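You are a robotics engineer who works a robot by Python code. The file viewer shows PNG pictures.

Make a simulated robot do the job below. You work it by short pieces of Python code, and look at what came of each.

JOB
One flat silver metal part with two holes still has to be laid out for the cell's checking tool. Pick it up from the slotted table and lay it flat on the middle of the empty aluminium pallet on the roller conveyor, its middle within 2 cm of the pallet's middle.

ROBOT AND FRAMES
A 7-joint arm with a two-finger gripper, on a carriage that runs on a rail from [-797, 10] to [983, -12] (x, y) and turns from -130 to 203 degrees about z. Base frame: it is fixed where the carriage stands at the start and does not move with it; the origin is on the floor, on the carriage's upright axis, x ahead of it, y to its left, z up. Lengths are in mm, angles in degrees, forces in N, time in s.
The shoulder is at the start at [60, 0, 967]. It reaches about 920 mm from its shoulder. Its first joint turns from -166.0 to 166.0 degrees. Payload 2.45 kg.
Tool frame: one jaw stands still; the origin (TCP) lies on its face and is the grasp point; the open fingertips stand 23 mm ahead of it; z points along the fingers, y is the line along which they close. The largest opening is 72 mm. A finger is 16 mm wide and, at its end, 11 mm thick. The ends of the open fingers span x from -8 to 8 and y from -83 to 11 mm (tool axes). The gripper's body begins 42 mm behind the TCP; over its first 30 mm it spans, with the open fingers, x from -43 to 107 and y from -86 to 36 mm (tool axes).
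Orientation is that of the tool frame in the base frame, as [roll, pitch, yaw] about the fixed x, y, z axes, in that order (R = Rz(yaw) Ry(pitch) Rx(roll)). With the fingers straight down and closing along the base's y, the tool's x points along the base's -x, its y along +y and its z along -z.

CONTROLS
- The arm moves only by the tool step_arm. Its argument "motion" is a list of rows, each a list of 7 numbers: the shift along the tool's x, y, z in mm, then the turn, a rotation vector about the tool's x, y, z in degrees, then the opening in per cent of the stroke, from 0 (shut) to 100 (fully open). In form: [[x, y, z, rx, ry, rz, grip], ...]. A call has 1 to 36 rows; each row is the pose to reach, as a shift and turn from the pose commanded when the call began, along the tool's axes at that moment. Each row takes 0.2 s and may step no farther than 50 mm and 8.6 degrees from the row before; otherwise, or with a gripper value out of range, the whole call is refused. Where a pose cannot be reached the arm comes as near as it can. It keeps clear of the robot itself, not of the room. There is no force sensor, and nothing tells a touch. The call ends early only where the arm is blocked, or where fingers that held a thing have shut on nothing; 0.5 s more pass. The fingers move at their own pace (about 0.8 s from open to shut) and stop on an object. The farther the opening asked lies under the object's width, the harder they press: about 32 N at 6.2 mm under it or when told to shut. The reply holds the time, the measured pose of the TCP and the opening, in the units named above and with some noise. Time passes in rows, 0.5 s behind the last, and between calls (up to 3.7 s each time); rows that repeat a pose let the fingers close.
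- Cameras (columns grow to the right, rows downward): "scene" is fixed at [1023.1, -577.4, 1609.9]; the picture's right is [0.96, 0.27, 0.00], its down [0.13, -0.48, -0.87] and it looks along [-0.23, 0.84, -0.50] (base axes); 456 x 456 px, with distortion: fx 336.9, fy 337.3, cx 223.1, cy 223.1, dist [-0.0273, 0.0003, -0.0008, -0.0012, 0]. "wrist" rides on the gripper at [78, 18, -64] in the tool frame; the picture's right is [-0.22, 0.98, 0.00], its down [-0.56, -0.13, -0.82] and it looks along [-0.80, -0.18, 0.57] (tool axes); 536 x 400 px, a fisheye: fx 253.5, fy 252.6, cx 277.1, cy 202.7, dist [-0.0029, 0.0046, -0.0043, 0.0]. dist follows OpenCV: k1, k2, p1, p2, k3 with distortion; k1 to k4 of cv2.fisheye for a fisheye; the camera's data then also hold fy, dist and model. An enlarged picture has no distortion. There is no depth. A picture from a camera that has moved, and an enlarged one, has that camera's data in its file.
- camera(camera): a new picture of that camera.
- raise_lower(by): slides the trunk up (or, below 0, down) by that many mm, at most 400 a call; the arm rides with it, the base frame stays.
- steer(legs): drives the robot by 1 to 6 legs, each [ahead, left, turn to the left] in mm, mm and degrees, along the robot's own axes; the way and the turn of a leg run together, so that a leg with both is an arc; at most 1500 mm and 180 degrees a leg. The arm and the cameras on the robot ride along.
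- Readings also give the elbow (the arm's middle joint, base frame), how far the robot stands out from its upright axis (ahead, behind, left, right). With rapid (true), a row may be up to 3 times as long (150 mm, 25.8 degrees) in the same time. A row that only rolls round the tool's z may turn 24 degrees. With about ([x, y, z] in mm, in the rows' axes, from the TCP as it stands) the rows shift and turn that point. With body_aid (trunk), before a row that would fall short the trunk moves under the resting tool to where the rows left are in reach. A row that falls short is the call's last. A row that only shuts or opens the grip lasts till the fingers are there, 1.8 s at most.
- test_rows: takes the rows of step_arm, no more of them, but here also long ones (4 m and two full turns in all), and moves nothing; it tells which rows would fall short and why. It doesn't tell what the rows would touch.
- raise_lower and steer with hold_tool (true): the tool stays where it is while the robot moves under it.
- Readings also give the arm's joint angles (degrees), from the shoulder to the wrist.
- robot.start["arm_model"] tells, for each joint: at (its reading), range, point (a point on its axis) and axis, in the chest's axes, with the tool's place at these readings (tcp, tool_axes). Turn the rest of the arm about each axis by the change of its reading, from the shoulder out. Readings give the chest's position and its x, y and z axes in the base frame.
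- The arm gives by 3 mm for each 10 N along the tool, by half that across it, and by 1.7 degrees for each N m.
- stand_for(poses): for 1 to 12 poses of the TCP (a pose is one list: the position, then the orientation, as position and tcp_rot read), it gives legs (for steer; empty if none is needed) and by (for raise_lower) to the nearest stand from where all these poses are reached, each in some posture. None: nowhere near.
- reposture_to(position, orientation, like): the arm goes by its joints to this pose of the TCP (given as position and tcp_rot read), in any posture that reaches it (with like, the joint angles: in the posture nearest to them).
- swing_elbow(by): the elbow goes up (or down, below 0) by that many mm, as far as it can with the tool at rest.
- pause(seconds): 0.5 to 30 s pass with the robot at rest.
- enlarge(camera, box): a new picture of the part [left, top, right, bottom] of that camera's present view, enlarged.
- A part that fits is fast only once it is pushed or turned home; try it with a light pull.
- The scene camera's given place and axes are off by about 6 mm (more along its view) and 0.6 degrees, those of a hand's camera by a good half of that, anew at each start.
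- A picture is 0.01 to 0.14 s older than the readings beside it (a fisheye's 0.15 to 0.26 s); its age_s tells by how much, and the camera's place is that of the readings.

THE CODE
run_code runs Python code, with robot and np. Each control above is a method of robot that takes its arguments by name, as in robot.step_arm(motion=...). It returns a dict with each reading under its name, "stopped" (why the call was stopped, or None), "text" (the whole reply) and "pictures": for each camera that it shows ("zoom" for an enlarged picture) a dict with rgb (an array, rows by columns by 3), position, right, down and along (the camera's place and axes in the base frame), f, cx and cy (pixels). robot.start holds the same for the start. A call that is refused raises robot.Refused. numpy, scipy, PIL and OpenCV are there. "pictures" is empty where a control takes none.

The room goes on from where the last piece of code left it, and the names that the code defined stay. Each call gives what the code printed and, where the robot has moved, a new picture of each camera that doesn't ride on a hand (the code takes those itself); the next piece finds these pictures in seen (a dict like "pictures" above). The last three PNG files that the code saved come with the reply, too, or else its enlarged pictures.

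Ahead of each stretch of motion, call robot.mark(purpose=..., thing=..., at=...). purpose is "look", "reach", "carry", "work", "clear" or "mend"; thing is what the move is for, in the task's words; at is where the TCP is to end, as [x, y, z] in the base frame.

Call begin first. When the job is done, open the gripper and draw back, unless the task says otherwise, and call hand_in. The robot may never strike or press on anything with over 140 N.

Request:
begin()

```text
The code runs in /workdir/runs/start0.
time_s: 0.0
position: [455.6, -111.5, 1053.8]
tcp_rot: [179.9, 0.0, -180.0]
grip_width: 72.1
joint angles: [19.0, 10.1, 3.8, 109.1, -20.6, 71.5, -34.7]
elbow: [162.6, -32.9, 1360.5]
trunk travel left (down, up): [-450.0, 140.0]
robot x, y, heading: [2.0, -1.5, 0.0]
stands out: [1195.0, 1008.0, 270.0, 218.0]
chest position: [-0.6, 0.4, 967.6]
chest axes: [[1.0, 0.0, 0.0], [0.0, 1.0, 0.0], [0.0, 0.0, 1.0]]
at 0 s; pictures: scene
```

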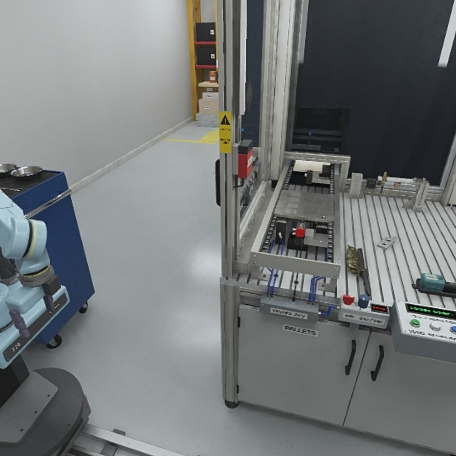

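```python
from PIL import Image
import cv2
print(robot.start.keys())
print(robot.start['arm_model'])
def sv(p,name,s=1):
    im=Image.fromarray(p['rgb'])
    if s!=1: im=im.resize((int(im.width*s),int(im.height*s)),Image.BICUBIC)
    im.save(name)
r=robot.camera(camera='scene'); S0=r['pictures']['scene']; sv(S0,'s0.png',2)
print({k:v for k,v in S0.items() if k!='rgb'})
r=robot.enlarge(camera='scene',box=[230,130,456,356]); Z1=r['pictures']['zoom']; sv(Z1,'z1.png')
print({k:v for k,v in Z1.items() if k!='rgb'},Z1['rgb'].shape)
r=robot.camera(camera='wrist'); W0=r['pictures']['wrist']; sv(W0,'w0.png',2)
print({k:v for k,v in W0.items() if k!='rgb'})
```

```text
dict_keys(['stopped', 'text', 'time_s', 'position', 'tcp_rot', 'grip_width', 'joint angles', 'elbow', 'trunk travel left (down, up)', 'robot x, y, heading', 'stands out', 'chest position', 'chest axes', 'pictures', 'arm_model'])
{'at': [18.97, 10.11, 3.8, 109.08, -20.57, 71.55, -34.65], 'range': [[-164.0, 164.0], [-84.0, 118.0], [-147.0, 147.0], [2.0, 147.0], [-164.0, 164.0], [-164.0, 164.0], [-172.0, 172.0]], 'point': [[60.0, 0.0, -168.4], [60.0, 0.0, 0.0], [80.2, -6.9, 119.9], [163.8, -33.0, 392.9], [269.2, -61.5, 375.7], [455.2, -110.8, 268.3], [455.3, -110.8, 198.3]], 'axis': [[0.0, 0.0, -1.0], [0.3251, 0.9457, 0.0], [0.166, -0.0571, 0.9845], [0.2626, 0.9648, 0.0116], [0.844, -0.2238, -0.4873], [0.4928, 0.7122, -0.4999], [0.0003, 0.0002, -1.0]], 'slides': [False, False, False, False, False, False, False], 'tcp': [455.3, -110.8, 86.7], 'tool_axes': [[-1.0, 0.0005, -0.0003], [0.0005, 1.0, 0.0002], [0.0003, 0.0002, -1.0]]}
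{'position': array([1023.1, -577.4, 1609.9]), 'right': array([0.963 , 0.2694, 0.    ]), 'down': array([ 0.1342, -0.4796, -0.8672]), 'along': array([-0.2336,  0.8351, -0.498 ]), 'f': 336.9, 'cx': 223.1, 'cy': 223.1, 'fy': 337.3, 'dist': array([-0.0273,  0.0003, -0.0008, -0.0012,  0.    ]), 'model': 'radial', 'age_s': 0.088}
{'position': array([1023.1, -577.4, 1609.9]), 'right': array([0.963 , 0.2694, 0.    ]), 'down': array([ 0.1342, -0.4796, -0.8672]), 'along': array([-0.2336,  0.8351, -0.498 ]), 'f': 665.0, 'cx': -13.7, 'cy': 187.2, 'age_s': 0.088} (456, 456, 3)
{'position': array([ 376.7,  -92.5, 1117.2]), 'right': array([2.170e-01, 9.762e-01, 9.000e-04]), 'down': array([ 0.5595, -0.1251,  0.8193]), 'along': array([ 0.7999, -0.1772, -0.5734]), 'f': 253.5, 'cx': 277.1, 'cy': 202.7, 'fy': 252.6, 'dist': array([-0.0029,  0.0046, -0.0043,  0.    ]), 'model': 'fisheye', 'age_s': 0.171}
at 0 s; pictures: s0.png, z1.png, w0.png
```

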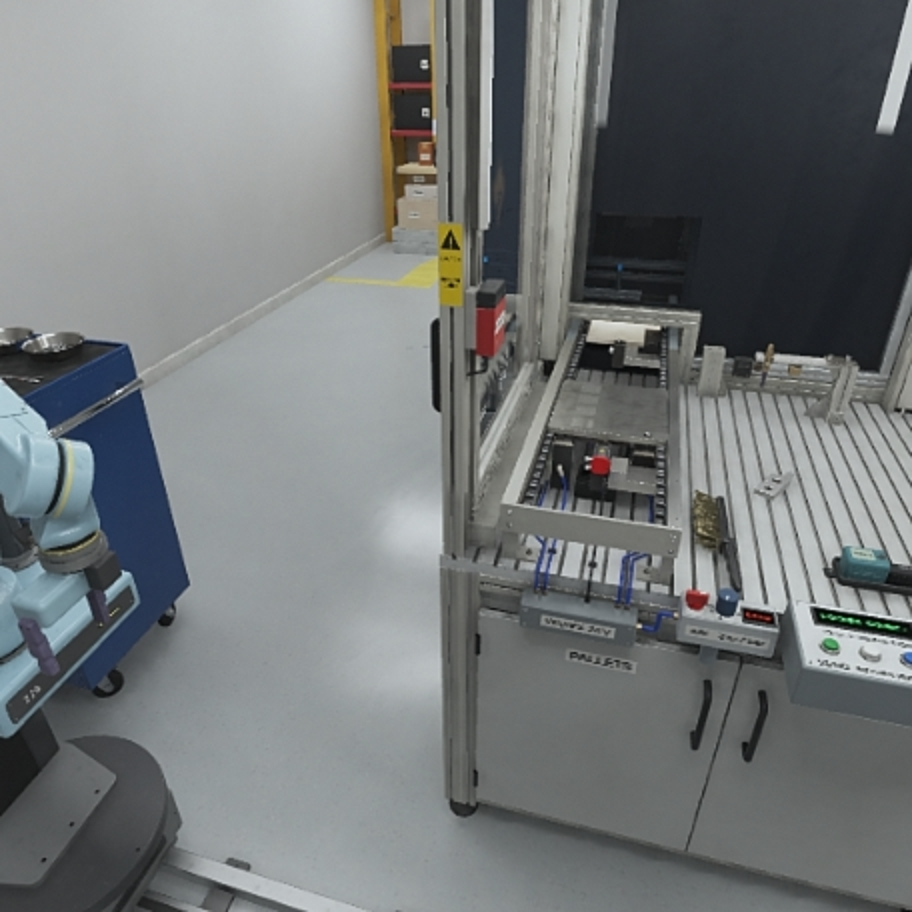

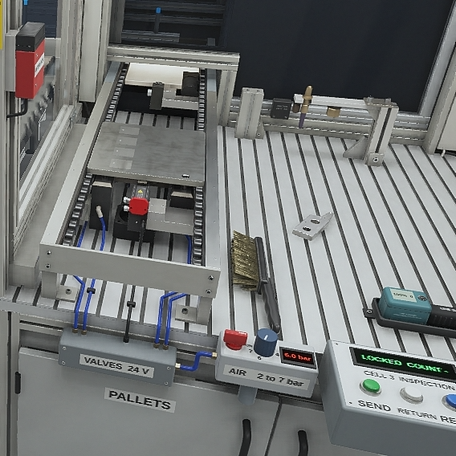

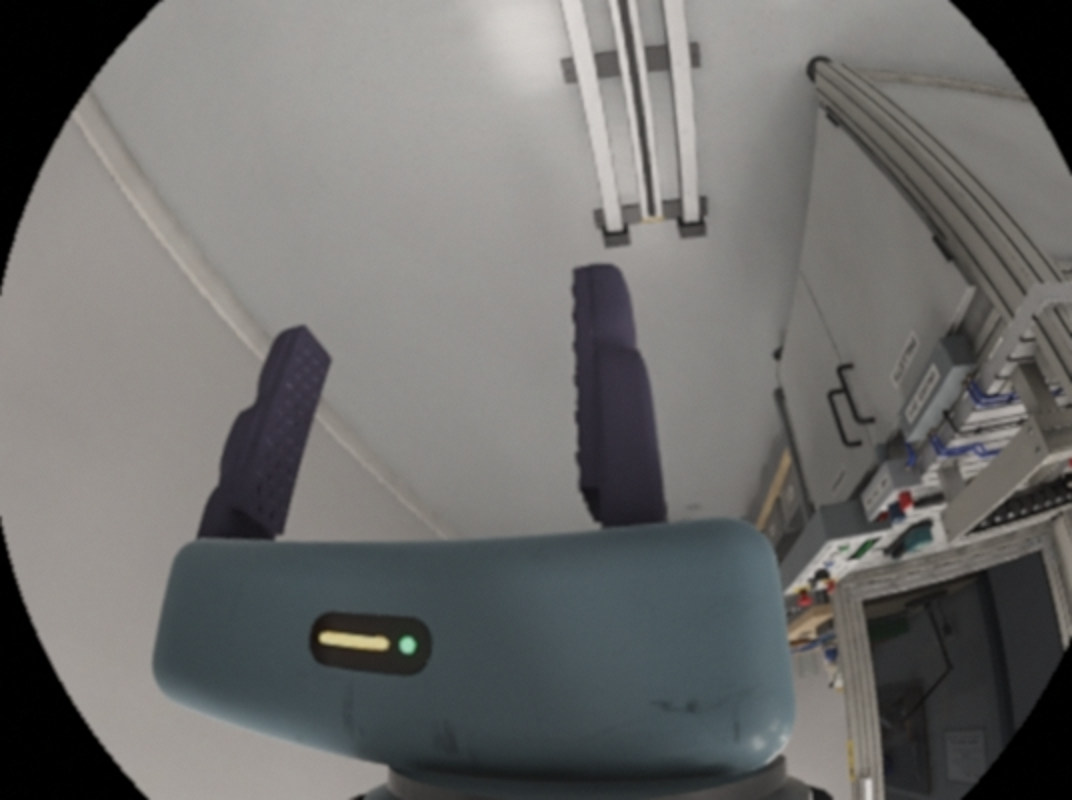

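```python
r=robot.enlarge(camera='scene',box=[362,218,412,268]); Z2=r['pictures']['zoom']; sv(Z2,'z2.png',2)
print({k:v for k,v in Z2.items() if k!='rgb'})
r=robot.enlarge(camera='scene',box=[255,150,355,250]); Z3=r['pictures']['zoom']; sv(Z3,'z3.png',2)
print({k:v for k,v in Z3.items() if k!='rgb'})
r=robot.enlarge(camera='scene',box=[336,160,456,280]); Z4=r['pictures']['zoom']; sv(Z4,'z4.png',2)
print({k:v for k,v in Z4.items() if k!='rgb'})
```

```text
{'position': array([1023.1, -577.4, 1609.9]), 'right': array([0.963 , 0.2694, 0.    ]), 'down': array([ 0.1342, -0.4796, -0.8672]), 'along': array([-0.2336,  0.8351, -0.498 ]), 'f': 2990.0, 'cx': -1240.0, 'cy': 48.8, 'age_s': 0.088}
{'position': array([1023.1, -577.4, 1609.9]), 'right': array([0.963 , 0.2694, 0.    ]), 'down': array([ 0.1342, -0.4796, -0.8672]), 'along': array([-0.2336,  0.8351, -0.498 ]), 'f': 1522.9, 'cx': -144.4, 'cy': 332.7, 'age_s': 0.088}
{'position': array([1023.1, -577.4, 1609.9]), 'right': array([0.963 , 0.2694, 0.    ]), 'down': array([ 0.1342, -0.4796, -0.8672]), 'along': array([-0.2336,  0.8351, -0.498 ]), 'f': 1243.1, 'cx': -418.3, 'cy': 239.1, 'age_s': 0.088}
at 0 s; pictures: z2.png, z3.png, z4.png
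```

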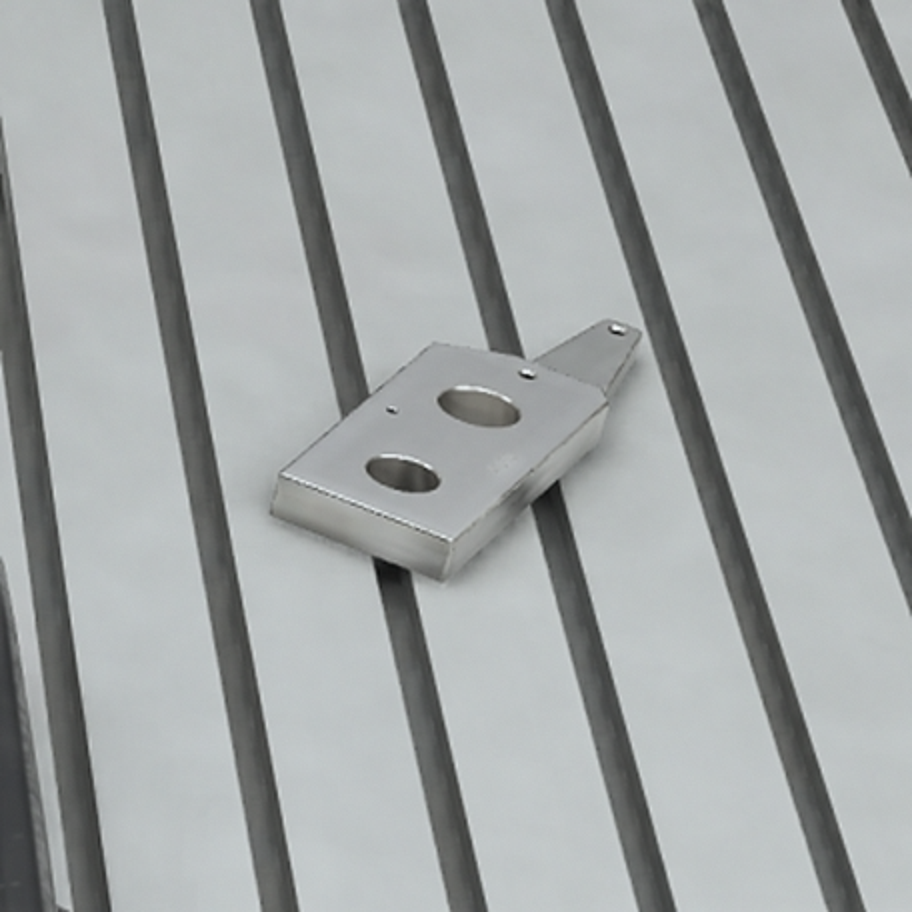

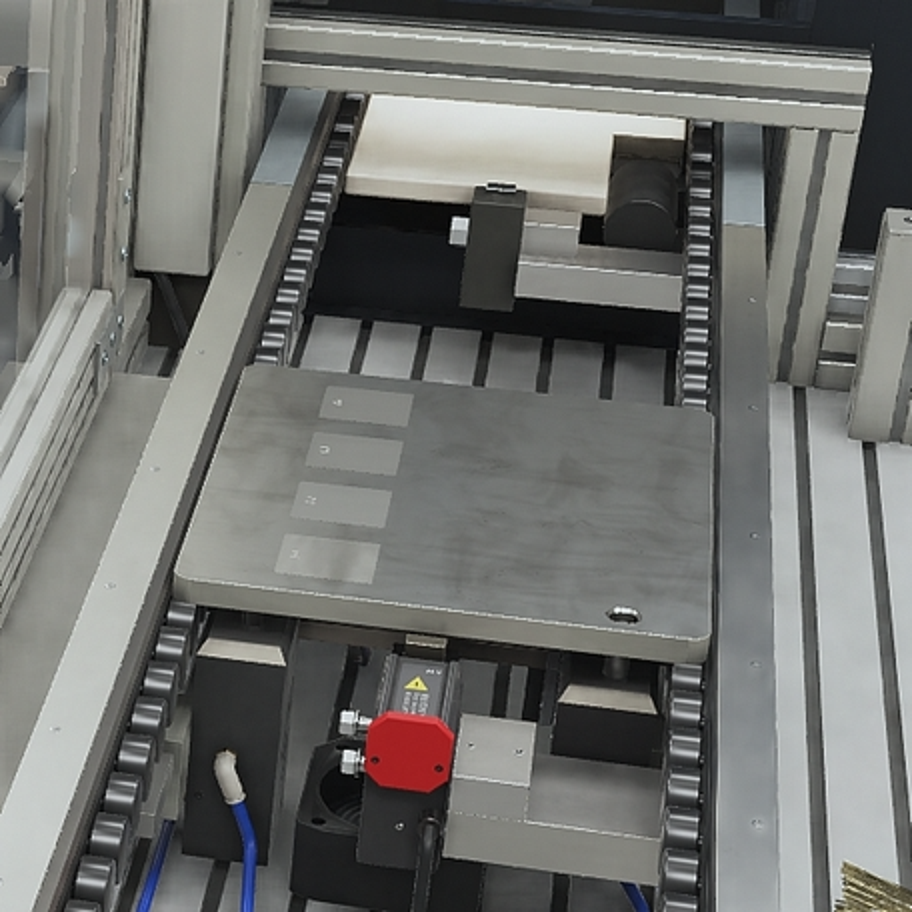

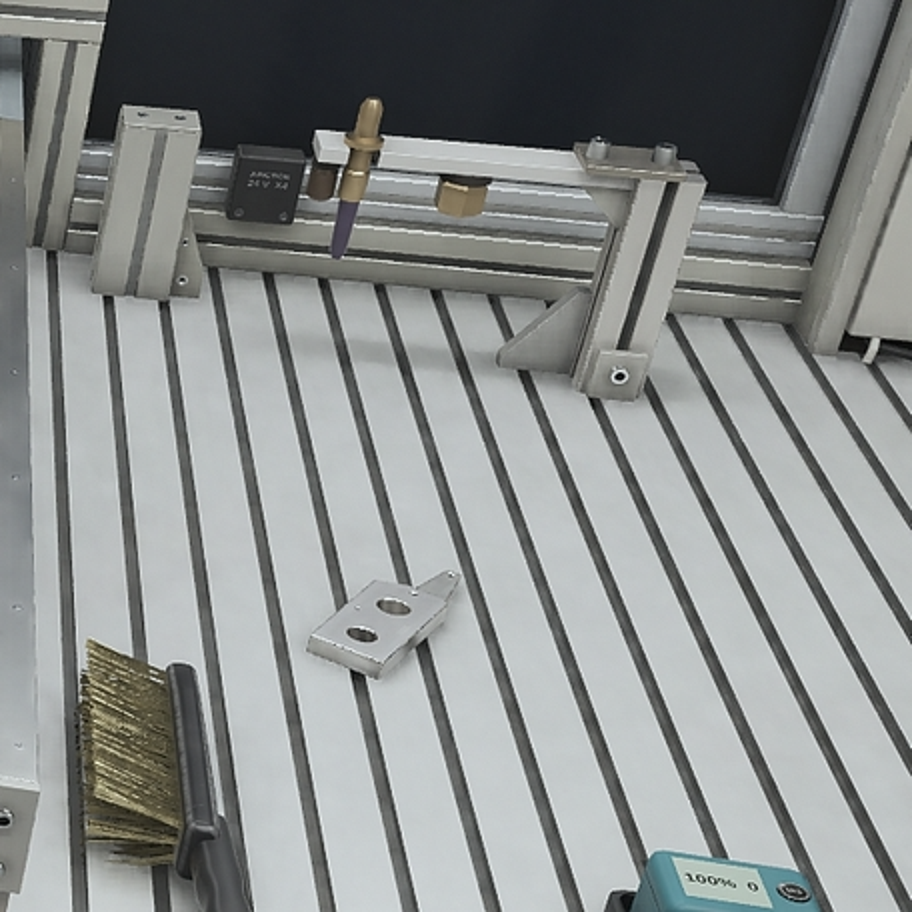

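```python
def ray(p,u,v):
    f=p['f']; fy=p.get('fy',f)
    K=np.array([[f,0,p['cx']],[0,fy,p['cy']],[0,0,1.]])
    pt=np.array([[[u,v]]],float)
    m=p.get('model')
    if m=='fisheye':
        x=(u-p['cx'])/f; y=(v-p['cy'])/fy; td=np.hypot(x,y); th=td; k=p['dist']
        for i in range(30):
            th=td/(1+k[0]*th**2+k[1]*th**4+k[2]*th**6+k[3]*th**8)
        d=np.array([np.sin(th)*x/max(td,1e-9),np.sin(th)*y/max(td,1e-9),np.cos(th)])
    elif m=='radial':
        x,y=cv2.undistortPoints(pt,K,np.array(p['dist']))[0,0]; d=np.array([x,y,1])
    else:
        d=np.array([(u-p['cx'])/f,(v-p['cy'])/fy,1])
    w=d[0]*np.array(p['right'])+d[1]*np.array(p['down'])+d[2]*np.array(p['along'])
    return np.array(p['position'],float),w/np.linalg.norm(w)
def ray2(p,u,v,s=2): return ray(p,(u+.5)/s-.5,(v+.5)/s-.5)
def hit(r,val,ax=2):
    o,d=r; return o+d*(val-o[ax])/d[ax]
def tri(*rs):
    A=np.zeros((3,3));b=np.zeros(3)
    for o,d in rs:
        M=np.eye(3)-np.outer(d,d);A+=M;b+=M@o
    x=np.linalg.solve(A,b)
    return x,[round(float(np.linalg.norm(np.cross(x-o,d))),1) for o,d in rs]
def proj(p,X):
    d=np.array(X,float)-p['position']; c=np.array([d@p['right'],d@p['down'],d@p['along']])
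    f=p['f']; fy=p.get('fy',f); m=p.get('model')
    if m=='fisheye':
        r=np.hypot(c[0],c[1]); th=np.arctan2(r,c[2]);k=p['dist']
        td=th*(1+k[0]*th**2+k[1]*th**4+k[2]*th**6+k[3]*th**8)
        return np.array([p['cx']+f*td*c[0]/r,p['cy']+fy*td*c[1]/r])
    if m=='radial':
        K=np.array([[f,0,p['cx']],[0,fy,p['cy']],[0,0,1.]])
        return cv2.projectPoints(c[None],np.zeros(3),np.zeros(3),K,np.array(p['dist']))[0][0,0]
    return np.array([p['cx']+f*c[0]/c[2],p['cy']+fy*c[1]/c[2]])
np.set_printoptions(precision=1,suppress=True)
print('foot',hit(ray2(S0,463,810),0), tri(ray2(S0,463,808),ray2(W0,819,68)))
print('red knob',tri(ray2(S0,696,598),ray2(W0,905,500)))
print('blue knob',tri(ray2(S0,727,602),ray2(W0,895,512)))
print('handle1 top',tri(ray2(S0,708,683),ray2(W0,872,420)))
print('handle1 bot',tri(ray2(S0,694,745),ray2(W0,850,367)))
print('teal',tri(ray2(S0,864,563),ray2(W0,918,537)))
r=robot.enlarge(camera='wrist',box=[385,130,535,330]); Z5=r['pictures']['zoom']; sv(Z5,'z5.png',2)
print({k:v for k,v in Z5.items() if k!='rgb'})
r=robot.enlarge(camera='scene',box=[200,0,456,256]); Z6=r['pictures']['zoom']; sv(Z6,'z6.png',2)
r=robot.enlarge(camera='scene',box=[0,150,300,450]); Z7=r['pictures']['zoom']; sv(Z7,'z7.png',2)
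```

```text
foot [796.  387.5   0. ] (array([784.9, 459.4, -84.5]), [14.1, 14.1])
red knob (array([1198.7,  360.6,  827.7]), [3.6, 3.6])
blue knob (array([1248. ,  359.3,  830.6]), [2.8, 2.8])
handle1 top (array([1259.2,  379.1,  619.1]), [5.2, 5.2])
handle1 bot (array([1263. ,  370.6,  468.5]), [15.2, 15.2])
teal (array([1500.7,  536.6,  824.4]), [0.9, 0.9])
{'position': array([ 376.7,  -92.5, 1117.2]), 'right': array([0.2, 1. , 0. ]), 'down': array([ 0.6, -0.1,  0.8]), 'along': array([ 0.8, -0.2, -0.6]), 'f': 203.7, 'cx': 99.0, 'cy': 99.0, 'age_s': 0.171}
at 0 s; pictures: z5.png, z6.png, z7.png
```

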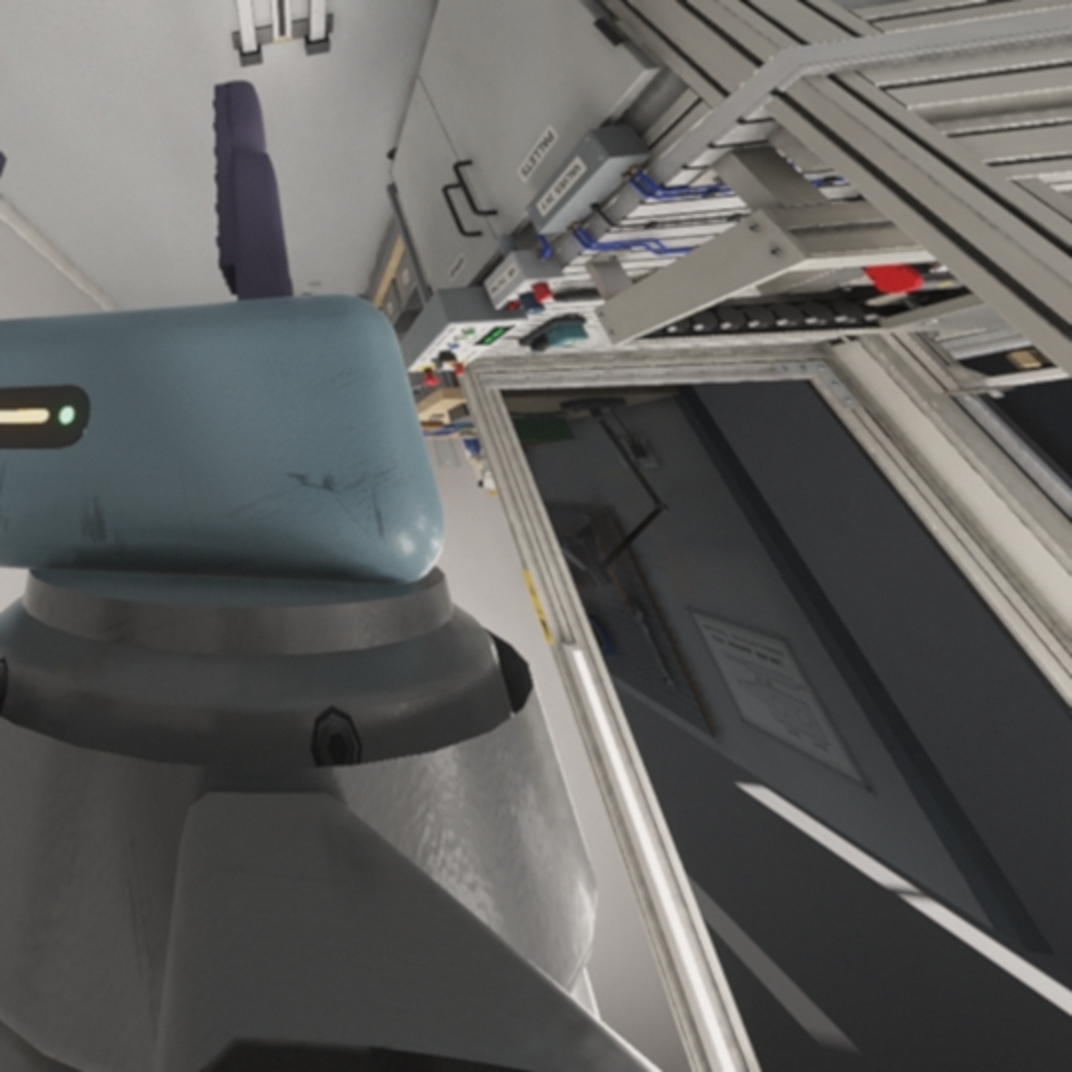

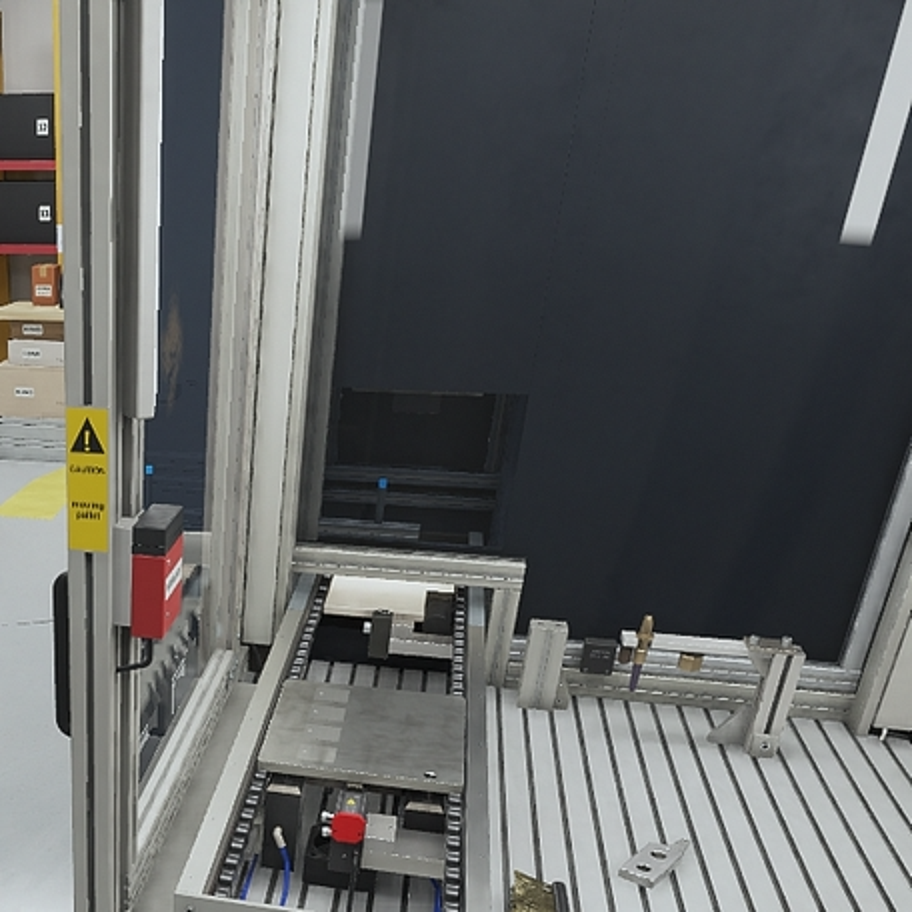

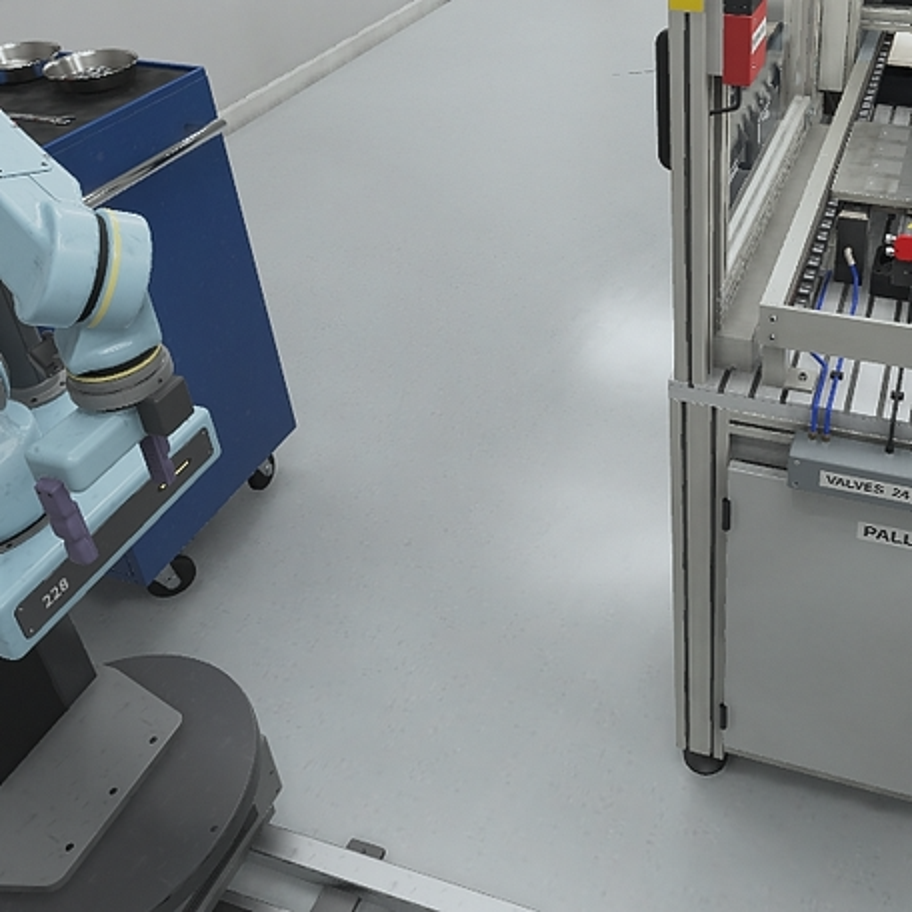

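```python
r=robot.enlarge(camera='scene',box=[210,210,360,360]); Z8=r['pictures']['zoom']; sv(Z8,'z8.png',2)
r=robot.enlarge(camera='wrist',box=[445,135,530,270]); Z9=r['pictures']['zoom']; sv(Z9,'z9.png',2)
print({k:v for k,v in Z9.items() if k!='rgb'})
```

```text
{'position': array([ 376.7,  -92.5, 1117.2]), 'right': array([0.2, 1. , 0. ]), 'down': array([ 0.6, -0.1,  0.8]), 'along': array([ 0.8, -0.2, -0.6]), 'f': 613.4, 'cx': -472.0, 'cy': 268.6, 'age_s': 0.171}
at 0 s; pictures: z8.png, z9.png
```

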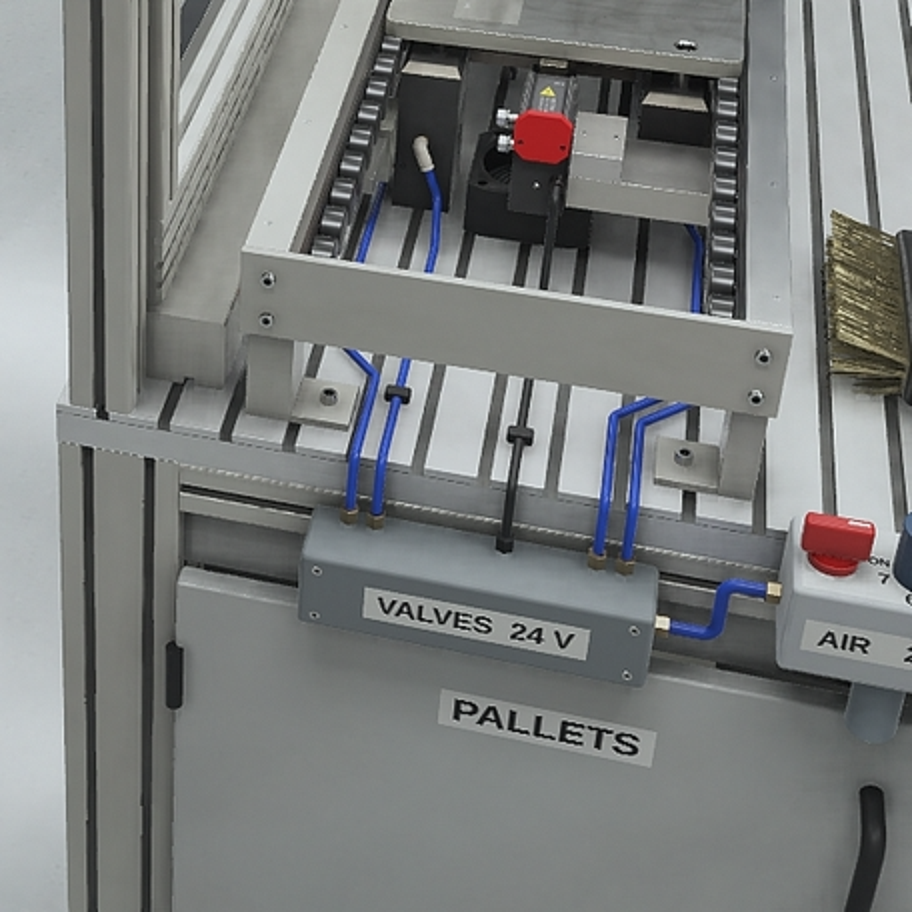

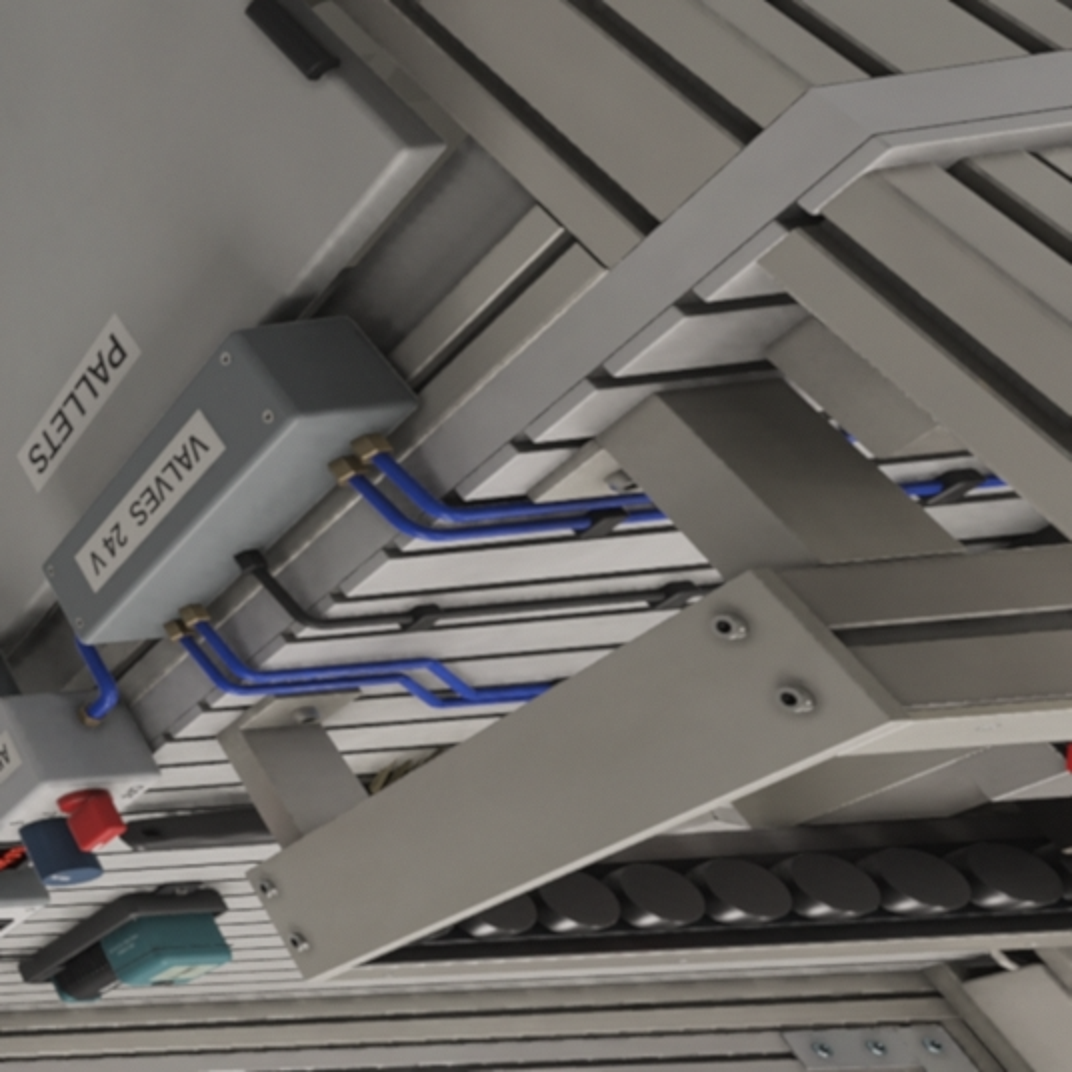

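```python
pairs={'boltLU':((267,280),(791,698)),'boltLD':((265,320),(724,626)),'boltRU':((763,357),(295,941)),'boltRD':((756,398),(265,887)),
'tablecorner':((57,405),(872,135)),'plateTL':((243,251),(893,718)),'plateTR':((792,334),(306,979)),
'vLU':((317,570),(267,416)),'vLD':((314,615),(225,358)),'vRU':((634,631),(79,622)),'vRD':((627,675),(50,570)),
'legL':((247,414),(655,394)),'legR':((752,500),(219,737)),'footboltL':((329,394),(622,484)),'footboltR':((684,454),(307,716)),'clip':((520,434),(421,618))}
for k,(a,b) in pairs.items(): print(k,tri(ray2(Z8,*a),ray2(Z9,*b)))
```

```text
boltLU (array([865.6, 394.2, 919.8]), [6.5, 6.5])
boltLD (array([865.9, 394. , 891.3]), [6.7, 6.7])
boltRU (array([1145.8,  394.4,  919.6]), [5.1, 5.1])
boltRD (array([1146.8,  395.3,  890.5]), [5.4, 5.4])
tablecorner (array([734.8, 402. , 791.9]), [6.4, 6.4])
plateTL (array([849.6, 398.1, 935.3]), [6.8, 6.8])
plateTR (array([1158.6,  397.8,  935.6]), [5.1, 5.1])
vLU (array([914.4, 350.1, 745.5]), [7.3, 7.3])
vLD (array([914.9, 350.5, 708.8]), [7.8, 7.8])
vRU (array([1101.6,  349.3,  745.3]), [6.6, 6.6])
vRD (array([1102.5,  350. ,  708.9]), [6.4, 6.4])
legL (array([853.8, 421.3, 798.1]), [8.4, 8.4])
legR (array([1159.7,  421.8,  798.3]), [7.2, 7.2])
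footboltL (array([902.2, 438.7, 808.9]), [6.7, 6.7])
footboltR (array([1118.7,  441.1,  807.4]), [6.4, 6.4])
clip (array([1021.4,  440.8,  802. ]), [7.0, 7.0])
at 0 s; pictures: none, as the robot has not moved
```

```python
part_px={'A':(279,473),'B':(452,540),'C':(609,402),'D':(435,342),'tip1':(606,319),'tip2':(640,331),'n1':(530,361),'n2':(603,390),'h1':(402,472),'h2':(479,405),'s1':(391,409),'s2':(527,373),'s3':(617,329)}
for k,v in part_px.items(): print(k,hit(ray2(Z2,*v),805))
print('Abot',hit(ray2(Z2,272,514),795),'Bbot',hit(ray2(Z2,444,582),795))
pal_px={'FL':(172,577),'FR':(712,640),'BR':(714,408),'BL':(247,364)}
for k,v in pal_px.items(): print(k,hit(ray2(Z3,*v),935))
for u in (118,264,411,560,707,857): print(hit(ray2(Z2,u,0),795))
for u in (93,280,468,846): print(hit(ray2(Z2,u,911),795))
print('tool post',hit(ray2(Z4,612,398),795),'post2',hit(ray2(Z4,130,296),795),'back',hit(ray2(Z4,440,290),795))
print('brush',hit(ray2(Z4,180,665),815),hit(ray2(S0,738,588),815))
print('teal',hit(ray2(S0,825,570),800))
print('switch',[hit(ray2(Z6,*p),440,1) for p in [(182,505),(165,637),(133,637),(155,418)]])
# right side post, from wrist view
for p in [(465,365),(500,392),(525,572),(565,645),(720,1065),(760,1065)]: print(p,hit(ray2(Z5,*p),400,1),hit(ray2(Z5,*p),440,1))
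```

```text
A [1342.3  776.8  805. ]
B [1378.8  756.8  805. ]
C [1424.9  833.   805. ]
D [1387.1  851.5  805. ]
tip1 [1430.4  874.9  805. ]
tip2 [1437.8  871.1  805. ]
n1 [1408.9  848.3  805. ]
n2 [1424.3  838.6  805. ]
h1 [1371.2  785.3  805. ]
h2 [1393.6  822.8  805. ]
s1 [1372.3  815.   805. ]
s2 [1407.3  842.   805. ]
s3 [1432.3  870.5  805. ]
Abot [1342.5  773.7  795. ] Bbot [1378.9  753.6  795. ]
FL [891.8 693.1 935. ]
FR [1135.2  698.7  935. ]
BR [1137.5  955.6  935. ]
BL [895.9 945.9 935. ]
[1330.5 1039.7  795. ]
[1370.1 1050.7  795. ]
[1410.  1061.9  795. ]
[1450.4 1073.2  795. ]
[1490.3 1084.4  795. ]
[1531.  1095.7  795. ]
[1286.3  594.6  795. ]
[1326.1  605.8  795. ]
[1366.2  617.   795. ]
[1446.7  639.5  795. ]
tool post [1583.2 1170.1  795. ] post2 [1268.4 1252.2  795. ] back [1495.4 1326.6  795. ]
brush [1263.2  706.4  815. ] [1273.5  415.9  815. ]
teal [1439.4  528.7  800. ]
switch [array([ 832.3,  440. , 1315.3]), array([ 821.5,  440. , 1188.4]), array([ 790.5,  440. , 1185. ]), array([ 805.3,  440. , 1389.2])]
(465, 365) [1781.9  400.   831.5] [1896.   440.   808.3]
(500, 392) [1619.8  400.   931.1] [1720.7  440.   916. ]
(525, 572) [1869.6  400.  1296.4] [1990.9  440.  1310.9]
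(565, 645) [1781.4  400.  1401.4] [1895.5  440.  1424.4]
(720, 1065) [1761.8  400.  1832. ] [1874.3  440.  1890.1]
(760, 1065) [1626.3  400.  1756.1] [1727.8  440.  1808. ]
at 0 s; pictures: none, as the robot has not moved
```

```python
from scipy.spatial.transform import Rotation as Rot, Slerp
from scipy.optimize import least_squares
AM=robot.start['arm_model']
def fk(q):
    R=np.eye(3);t=np.zeros(3);pts=[];axs=[]
    for i in range(7):
        p=np.array(AM['point'][i]);a=np.array(AM['axis'][i]);a=a/np.linalg.norm(a)
        pts.append(R@p+t);axs.append(R@a)
        Ri=Rot.from_rotvec(a*np.radians(q[i]-AM['at'][i])).as_matrix()
        t=R@(p-Ri@p)+t;R=R@Ri
    return R@np.array(AM['tcp'])+t,R@np.array(AM['tool_axes']).T,np.array(pts),np.array(axs)
for q4 in (2,10,20,30,40):
    p,R,pts,ax=fk([0,0,0,q4,0,0,0]);print(q4,np.linalg.norm(pts[5]-pts[1]))
p,R,pts,ax=fk([0,0,0,0,0,0,0]);print(p,R,pts,np.round(ax*100))
def toolR(head,tilt):
    h=np.radians(head);t=np.radians(tilt)
    u=np.array([np.cos(h),np.sin(h),0]);up=np.array([0,0,1.])
    z=u*np.sin(t)-up*np.cos(t);x=u*np.cos(t)+up*np.sin(t);y=np.cross(z,x)
    return np.column_stack([x,y,z])
def rpy(R): return Rot.from_matrix(R).as_euler('xyz',degrees=True)
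C=np.array([1383.3,804.5,797])
for tilt in (0,30,35,40,45,50,55):
    R=toolR(59,tilt); P=C-R@np.array([-8,-21,23])
    R2=toolR(85,tilt); P2=np.array([1015,815,937])-R2@np.array([-8,-21,23])
    r=robot.stand_for(poses=[list(P)+list(rpy(R)),list(P2)+list(rpy(R2))])
    print(tilt,P,r['text'])
print('stop',tri(ray2(Z8,543,137),ray2(Z5,893,277)))
```

```text
2 731.2279240180935
10 733.9262583060512
20 732.3329949103548
30 725.2355256113524
40 712.6899313149218
[ 60.1   0.1 911.6] [[ 1. -0. -0.]
 [ 0.  1.  0.]
 [ 0. -0.  1.]] [[  60.     0.  -168.4]
 [  60.     0.     0. ]
 [  60.     0.   121.8]
 [  98.3   -0.   405.9]
 [  60.1   -0.   509.6]
 [  60.1    0.   730. ]
 [  60.     0.1  800. ]] [[   0.    0. -100.]
 [   0.  100.    0.]
 [   0.   -0.  100.]
 [  -0.  100.   -0.]
 [  -0.    0.  100.]
 [  -0.   87.   50.]
 [  -0.    0.  100.]]
0 [1405.4  800.5  820. ] legs: None
by: None
30 [1398.9  789.8  820.9] legs: None
by: None
35 [1397.9  788.   820.4] legs: None
by: None
40 [1396.8  786.3  819.8] legs: None
by: None
45 [1395.8  784.6  818.9] legs: None
by: None
50 [1394.9  783.   817.9] legs: None
by: None
55 [1394.   781.5  816.7] legs: [[980.7, -11.9, 0.0], [0.0, 0.0, 60.0]]
by: 0.0
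stop (array([1008.3,  624.6,  907.1]), [7.4, 7.4])
at 0 s; pictures: scene
```

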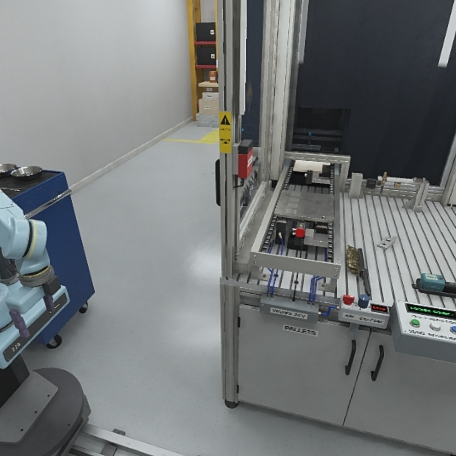

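```python
lo=np.array(AM['range'])[:,0];hi=np.array(AM['range'])[:,1]
def chestT(x,y,h,z): return np.array([x,y,z]),Rot.from_euler('z',h,degrees=True).as_matrix()
def fkw(q,ch):
    p,R,pts,ax=fk(q);return ch[1]@p+ch[0],ch[1]@R,pts@ch[1].T+ch[0]
def ik(P,R,ch,q0,w=0.02):
    def f(q):
        p,Rq,_=fkw(q,ch)
        return np.r_[p-P,200*Rot.from_matrix(Rq@R.T).as_rotvec(),w*(q-q0)]
    s=least_squares(f,np.clip(q0,lo+.1,hi-.1),bounds=(lo,hi))
    return s.x,np.linalg.norm(s.fun[:6])
def boxd(p,b):
    d=np.maximum(np.maximum(b[0]-p,p-b[1]),0);return np.linalg.norm(d,axis=-1)
conv=np.array([[850,395,795],[1160,1400,936]]);post=np.array([[735,400,0],[835,470,2000]])
def clear(q,ch):
    p,R,pts=fkw(q,ch)
    ps=np.vstack([np.linspace(pts[i],pts[i+1],20) for i in range(1,6)])
    return boxd(ps,conv).min(),boxd(ps,post).min()
u59=np.array([np.cos(np.radians(59)),np.sin(np.radians(59)),0])
for tilt in (45,48,50,52,55):
  for back in (0,10,20):
    for dz in (60,100,135):
        ch=chestT(981,-12,63,967+dz)
        R=toolR(59,tilt); P=C-back*u59-R@np.array([-8,-21,23])
        wc=P-R[:,2]*181.6; sh=ch[0]+ch[1]@np.array([60,0,0])
        q,e=ik(P,R,ch,np.array([0,80,0,40,0,20,150.]))
        print(tilt,back,dz,round(np.linalg.norm(wc-sh)),q,round(e,1),np.array(clear(q,ch)))
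```

```text
45 0 60 714 [ -3.7  79.5 -12.4  38.9  10.9  20.3 172. ] 0.0 [126.9 304.6]
45 0 100 720 [ -3.7  84.6 -13.6  34.8  13.   19.4 172. ] 0.0 [128.8 305.2]
45 0 135 727 [ -3.7  90.1 -16.2  28.6  15.5  20.3 172. ] 0.0 [126.9 306.1]
45 10 60 705 [ -3.9  76.9 -10.9  45.   11.6  16.2 172. ] 0.0 [130.8 303.7]
45 10 100 710 [ -3.7  81.6 -11.3  41.6  13.2  14.7 172. ] 0.0 [133.3 304.3]
45 10 135 717 [ -3.7  86.4 -12.4  37.1  14.7  14.4 172. ] 0.0 [133.6 304.8]
45 20 60 695 [ -4.   74.7  -9.9  50.1  13.   12.7 171.4] 0.0 [132.1 303. ]
45 20 100 700 [ -3.7  79.2  -9.8  47.2  13.9  10.8 171.8] 0.0 [134.9 303.9]
45 20 135 707 [ -3.6  83.7 -10.1  43.4  14.8  10.  172. ] 0.0 [135.9 304.6]
48 0 60 708 [ -3.8  78.3 -11.2  43.1  13.5  13.3 172. ] 0.0 [125.8 304. ]
48 0 100 714 [ -3.7  83.2 -11.8  39.3  15.1  12.1 172. ] 0.0 [128.  304.7]
48 0 135 721 [ -3.7  88.3 -13.4  34.1  16.9  12.4 172. ] 0.0 [127.5 305.2]
48 10 60 698 [ -3.8  76.   -9.9  48.5  14.6   9.6 171.5] 0.0 [128.1 303.7]
48 10 100 704 [ -3.6  80.6  -9.8  45.3  15.5   7.9 171.8] 0.0 [130.8 304.6]
48 10 135 711 [ -3.5  85.3 -10.3  41.1  16.4   7.5 172. ] 0.0 [131.5 305.2]
48 20 60 688 [ -3.7  74.   -8.7  53.2  16.3   6.3 170.4] 0.0 [128.8 303.6]
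48 20 100 694 [ -3.4  78.5  -8.3  50.3  17.4   4.4 170.4] 0.0 [131.5 304.7]
48 20 135 701 [ -3.3  82.9  -8.4  46.7  17.9   3.5 170.7] 0.0 [132.6 305.5]
50 0 60 704 [ -3.7  77.7 -10.2  45.5  14.9   8.8 171.9] 0.0 [124.6 304.3]
50 0 100 710 [ -3.5  82.5 -10.5  41.8  16.2   7.5 172. ] 0.0 [126.9 305. ]
50 0 135 717 [ -3.5  87.5 -11.6  36.9  17.7   7.6 172. ] 0.0 [126.8 305.5]
50 10 60 694 [ -3.6  75.5  -8.9  50.6  16.9   5.3 170.6] 0.0 [126.3 304.2]
50 10 100 700 [ -3.3  80.1  -8.6  47.3  17.8   3.6 170.6] 0.0 [128.9 305.3]
50 10 135 708 [ -3.2  84.8  -9.   43.2  18.3   3.1 171.1] 0.0 [129.7 305.9]
50 20 60 684 [ -3.4  73.6  -7.5  55.1  18.2   2.1 169.5] 0.0 [126.7 304.9]
50 20 100 690 [ -3.   78.1  -6.8  52.1  19.3   0.2 169.4] 0.0 [129.4 306.3]
50 20 135 698 [ -2.8  82.5  -6.7  48.5  19.9  -0.7 169.4] 0.0 [130.6 307.1]
52 0 60 700 [ -3.5  77.2  -9.1  47.6  17.3   4.5 170.8] 0.0 [123.1 304.8]
52 0 100 706 [ -3.3  82.   -9.1  43.9  18.3   3.1 171. ] 0.0 [125.5 305.8]
52 0 135 714 [ -3.2  86.9  -9.9  39.2  18.6   3.  171.7] 0.0 [125.6 306.3]
52 10 60 690 [ -3.2  75.1  -7.5  52.4  18.8   1.1 169.5] 0.0 [124.5 305.6]
52 10 100 697 [ -2.9  79.8  -7.   49.2  19.8  -0.6 169.4] 0.0 [127.2 306.8]
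52 10 135 704 [ -2.7  84.4  -7.1  45.1  20.4  -1.2 169.5] 0.0 [128.1 307.5]
52 20 60 680 [ -2.8  73.3  -5.8  56.7  19.8  -2.  168.7] 0.0 [124.9 306.9]
52 20 100 687 [ -2.3  77.9  -5.   53.8  20.7  -4.  168.4] 0.0 [127.6 308.6]
52 20 135 695 [ -2.1  82.3  -4.7  50.1  21.3  -5.  168.2] 0.0 [128.8 309.5]
55 0 60 694 [ -2.8  76.7  -6.6  50.3  20.2  -1.9 169. ] 0.0 [121.2 307.3]
55 0 100 701 [ -2.4  81.5  -6.2  46.6  21.2  -3.3 168.7] 0.0 [123.8 308.5]
55 0 135 710 [ -2.4  86.3  -6.6  42.   21.9  -3.5 168.7] 0.0 [124.1 308.9]
55 10 60 684 [ -2.2  74.7  -4.6  54.8  21.   -5.2 168.2] 0.0 [122.5 309.1]
55 10 100 692 [ -1.8  79.4  -3.7  51.5  21.7  -6.9 167.8] 0.0 [125.2 310.8]
55 10 135 700 [ -1.6  84.   -3.5  47.4  22.3  -7.6 167.4] 0.0 [126.2 311.5]
55 20 60 675 [ -1.6  73.   -2.9  58.9  21.3  -8.2 167.9] 0.0 [122.6 311.1]
55 20 100 682 [ -1.1  77.7  -1.7  55.8  21.8 -10.2 167.5] 0.0 [125.2 313.1]
55 20 135 690 [ -0.8  82.1  -1.   52.1  22.2 -11.2 167.1] 0.0 [126.6 314.2]
at 0 s; pictures: none, as the robot has not moved
```

```python
ch=chestT(981,-12,65,967)
def ik3(P,R,ch,q0,q3):
    def f(x):
        q=np.insert(x,2,q3);p,Rq,_=fkw(q,ch)
        return np.r_[p-P,200*Rot.from_matrix(Rq@R.T).as_rotvec()]
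    s=least_squares(f,np.delete(q0,2))
    return np.insert(s.x,2,q3),np.linalg.norm(s.fun)
for name,Cc,hd,tilt in [('pick',C,59,44),('pre',C+np.array([0,0,70])-40*u59,59,44),('lift',C+np.array([0,0,200])-60*u59,62,44),('place',np.array([1015,815,937]),90,44),('place',np.array([1015,815,937]),75,44),('place',np.array([1015,815,937]),59,44)]:
    R=toolR(hd,tilt);P=Cc-R@np.array([-8,-21,23])
    for q3 in (-40,-20,-10,0,10,20):
        q,e=ik3(P,R,ch,np.array([0,70,0,40,10,25,170.]),q3)
        print(name,hd,q,round(e,1),np.array(clear(q,ch)))
```

```text
pick 59 [ -9.2  77.7 -40.   39.9  48.2  33.5 150.3] 0.0 [ 85.1 276.8]
pick 59 [ -3.9  74.7 -20.   39.9  20.4  27.7 164.2] 0.0 [ 99.8 295.6]
pick 59 [ -0.9  73.9 -10.   39.9   3.8  26.3 173.2] 0.0 [104.1 305.5]
pick 59 [  2.1  73.7   0.   39.9 -13.7  26.2 182.7] 0.0 [107.4 315.5]
pick 59 [  5.1  73.9  10.   39.9 -31.1  27.3 191.3] 0.0 [110.2 325.2]
pick 59 [  8.1  74.7  20.   39.9 -47.4  29.6 198.1] 0.0 [112.4 334.3]
pre 59 [-14.5  64.9 -40.   58.8  55.1  31.6 138.5] 0.0 [145.9 251.6]
pre 59 [ -6.8  60.9 -20.   58.8  26.7  23.1 157.4] 0.0 [160.5 283.1]
pre 59 [ -2.5  59.9 -10.   58.8   7.1  20.9 171.4] 0.0 [165.4 299.1]
pre 59 [  1.9  59.5   0.   58.8 -14.6  20.8 186.6] 0.0 [169.1 314.5]
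pre 59 [  6.3  59.9  10.   58.8 -35.4  22.6 199.9] 0.0 [171.4 329.2]
pre 59 [ 10.5  60.9  20.   58.8 -53.4  26.1 209.4] 0.0 [172.  342.7]
lift 62 [-14.2  53.8 -40.   57.2  39.6  43.1 141.7] 0.0 [220.8 256.1]
lift 62 [ -6.4  50.2 -20.   57.2  17.   36.6 155.8] 0.0 [235.6 286.6]
lift 62 [ -2.   49.4 -10.   57.2   4.   34.9 164. ] 0.0 [235.6 301.9]
lift 62 [  2.4  49.1   0.   57.2  -9.7  34.4 172.4] 0.0 [235.6 316.7]
lift 62 [  6.8  49.4  10.   57.2 -23.7  35.1 180.5] 0.0 [235.6 330.6]
lift 62 [ 11.1  50.2  20.   57.2 -37.5  36.9 187.6] 0.0 [235.6 343.6]
place 90 [-41.5  54.5 -40.   68.3  57.3  36.1 125. ] 0.0 [103.4  97.8]
place 90 [-32.4  50.3 -20.   68.3  34.8  26.3 141. ] 0.0 [103.4 143. ]
place 90 [-27.4  49.3 -10.   68.3  19.   23.2 152.9] 0.0 [103.4 165.6]
place 90 [-22.3  49.    0.   68.3   0.3  21.7 167.1] 0.0 [103.4 187.9]
place 90 [-17.2  49.3  10.   68.3 -19.8  22.2 181.7] 0.0 [103.4 209.8]
place 90 [-12.3  50.3  20.   68.3 -38.7  24.4 194.1] 0.0 [103.4 228. ]
place 75 [-44.9  54.3 -40.   68.8  35.7  28.6 160.9] 0.0 [103.4  79.4]
place 75 [-35.7  50.1 -20.   68.8   1.2  23.4 186.9] 0.0 [103.4 123.8]
place 75 [-30.7  49.1 -10.   68.8 -18.1  23.7 200.8] 0.0 [103.4 145.9]
place 75 [-25.6  48.8   0.   68.8 -36.1  25.7 212.6] 0.0 [103.4 167.1]
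place 75 [-20.4  49.1  10.   68.8 -51.8  29.  221.3] 0.0 [103.4 185.7]
place 75 [-15.4  50.1  20.   68.8 -65.1  33.4 226.9] 0.0 [103.4 202.5]
place 59 [-47.2  55.9 -40.   65.1   4.2  33.4 201.5] 0.0 [103.4  62.6]
place 59 [-38.5  51.8 -20.   65.1 -27.7  34.1 222. ] 0.0 [103.4 104.6]
place 59 [-33.7  50.8 -10.   65.1 -42.1  36.5 229.8] 0.0 [103.4 123.8]
place 59 [-28.9  50.5   0.   65.1 -55.   39.9 235.5] 0.0 [103.4 142.2]
place 59 [-24.   50.8  10.   65.1 -66.6  44.1 239.5] 0.0 [103.4 160.4]
place 59 [-19.2  51.8  20.   65.1 -77.3  49.  241.8] 0.0 [103.4 177. ]
at 0 s; pictures: none, as the robot has not moved
```

```python
robot.mark(purpose='reach',thing='flat silver metal part with two holes',at=[1305,327,1054])
r=robot.steer(legs=[[980.7,-11.9,0.0],[0.0,0.0,60.0]])
print(r['text']); last=r
r=robot.camera(camera='wrist'); W1=r['pictures']['wrist']; sv(W1,'w1.png',2)
print({k:v for k,v in W1.items() if k!='rgb'})
print(proj(W1,C),proj(W1,[1015,823,935]))
```

```text
time_s: 7.7
position: [1267.0, 328.1, 1054.3]
tcp_rot: [-180.0, 0.0, -120.1]
grip_width: 72.1
joint angles: [19.0, 10.1, 3.8, 109.1, -20.6, 71.5, -34.6]
elbow: [1053.3, 116.2, 1358.7]
trunk travel left (down, up): [-450.0, 140.0]
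robot x, y, heading: [947.5, -13.0, 60.0]
stands out: [518.0, 1062.0, 1761.0, 277.0]
chest position: [944.6, -12.4, 967.2]
chest axes: [[0.5003, 0.8658, 0.0], [-0.8658, 0.5003, 0.0], [0.0, 0.0, 1.0]]
{'position': array([1213.1,  269.2, 1117.6]), 'right': array([-0.7,  0.7, -0. ]), 'down': array([0.4, 0.4, 0.8]), 'along': array([ 0.6,  0.6, -0.6]), 'f': 253.5, 'cx': 277.1, 'cy': 202.7, 'fy': 252.6, 'dist': array([-0.,  0., -0.,  0.]), 'model': 'fisheye', 'age_s': 0.197}
[372.2 214.6] [531.8 206.5]
at 8 s; pictures: scene, w1.png
```

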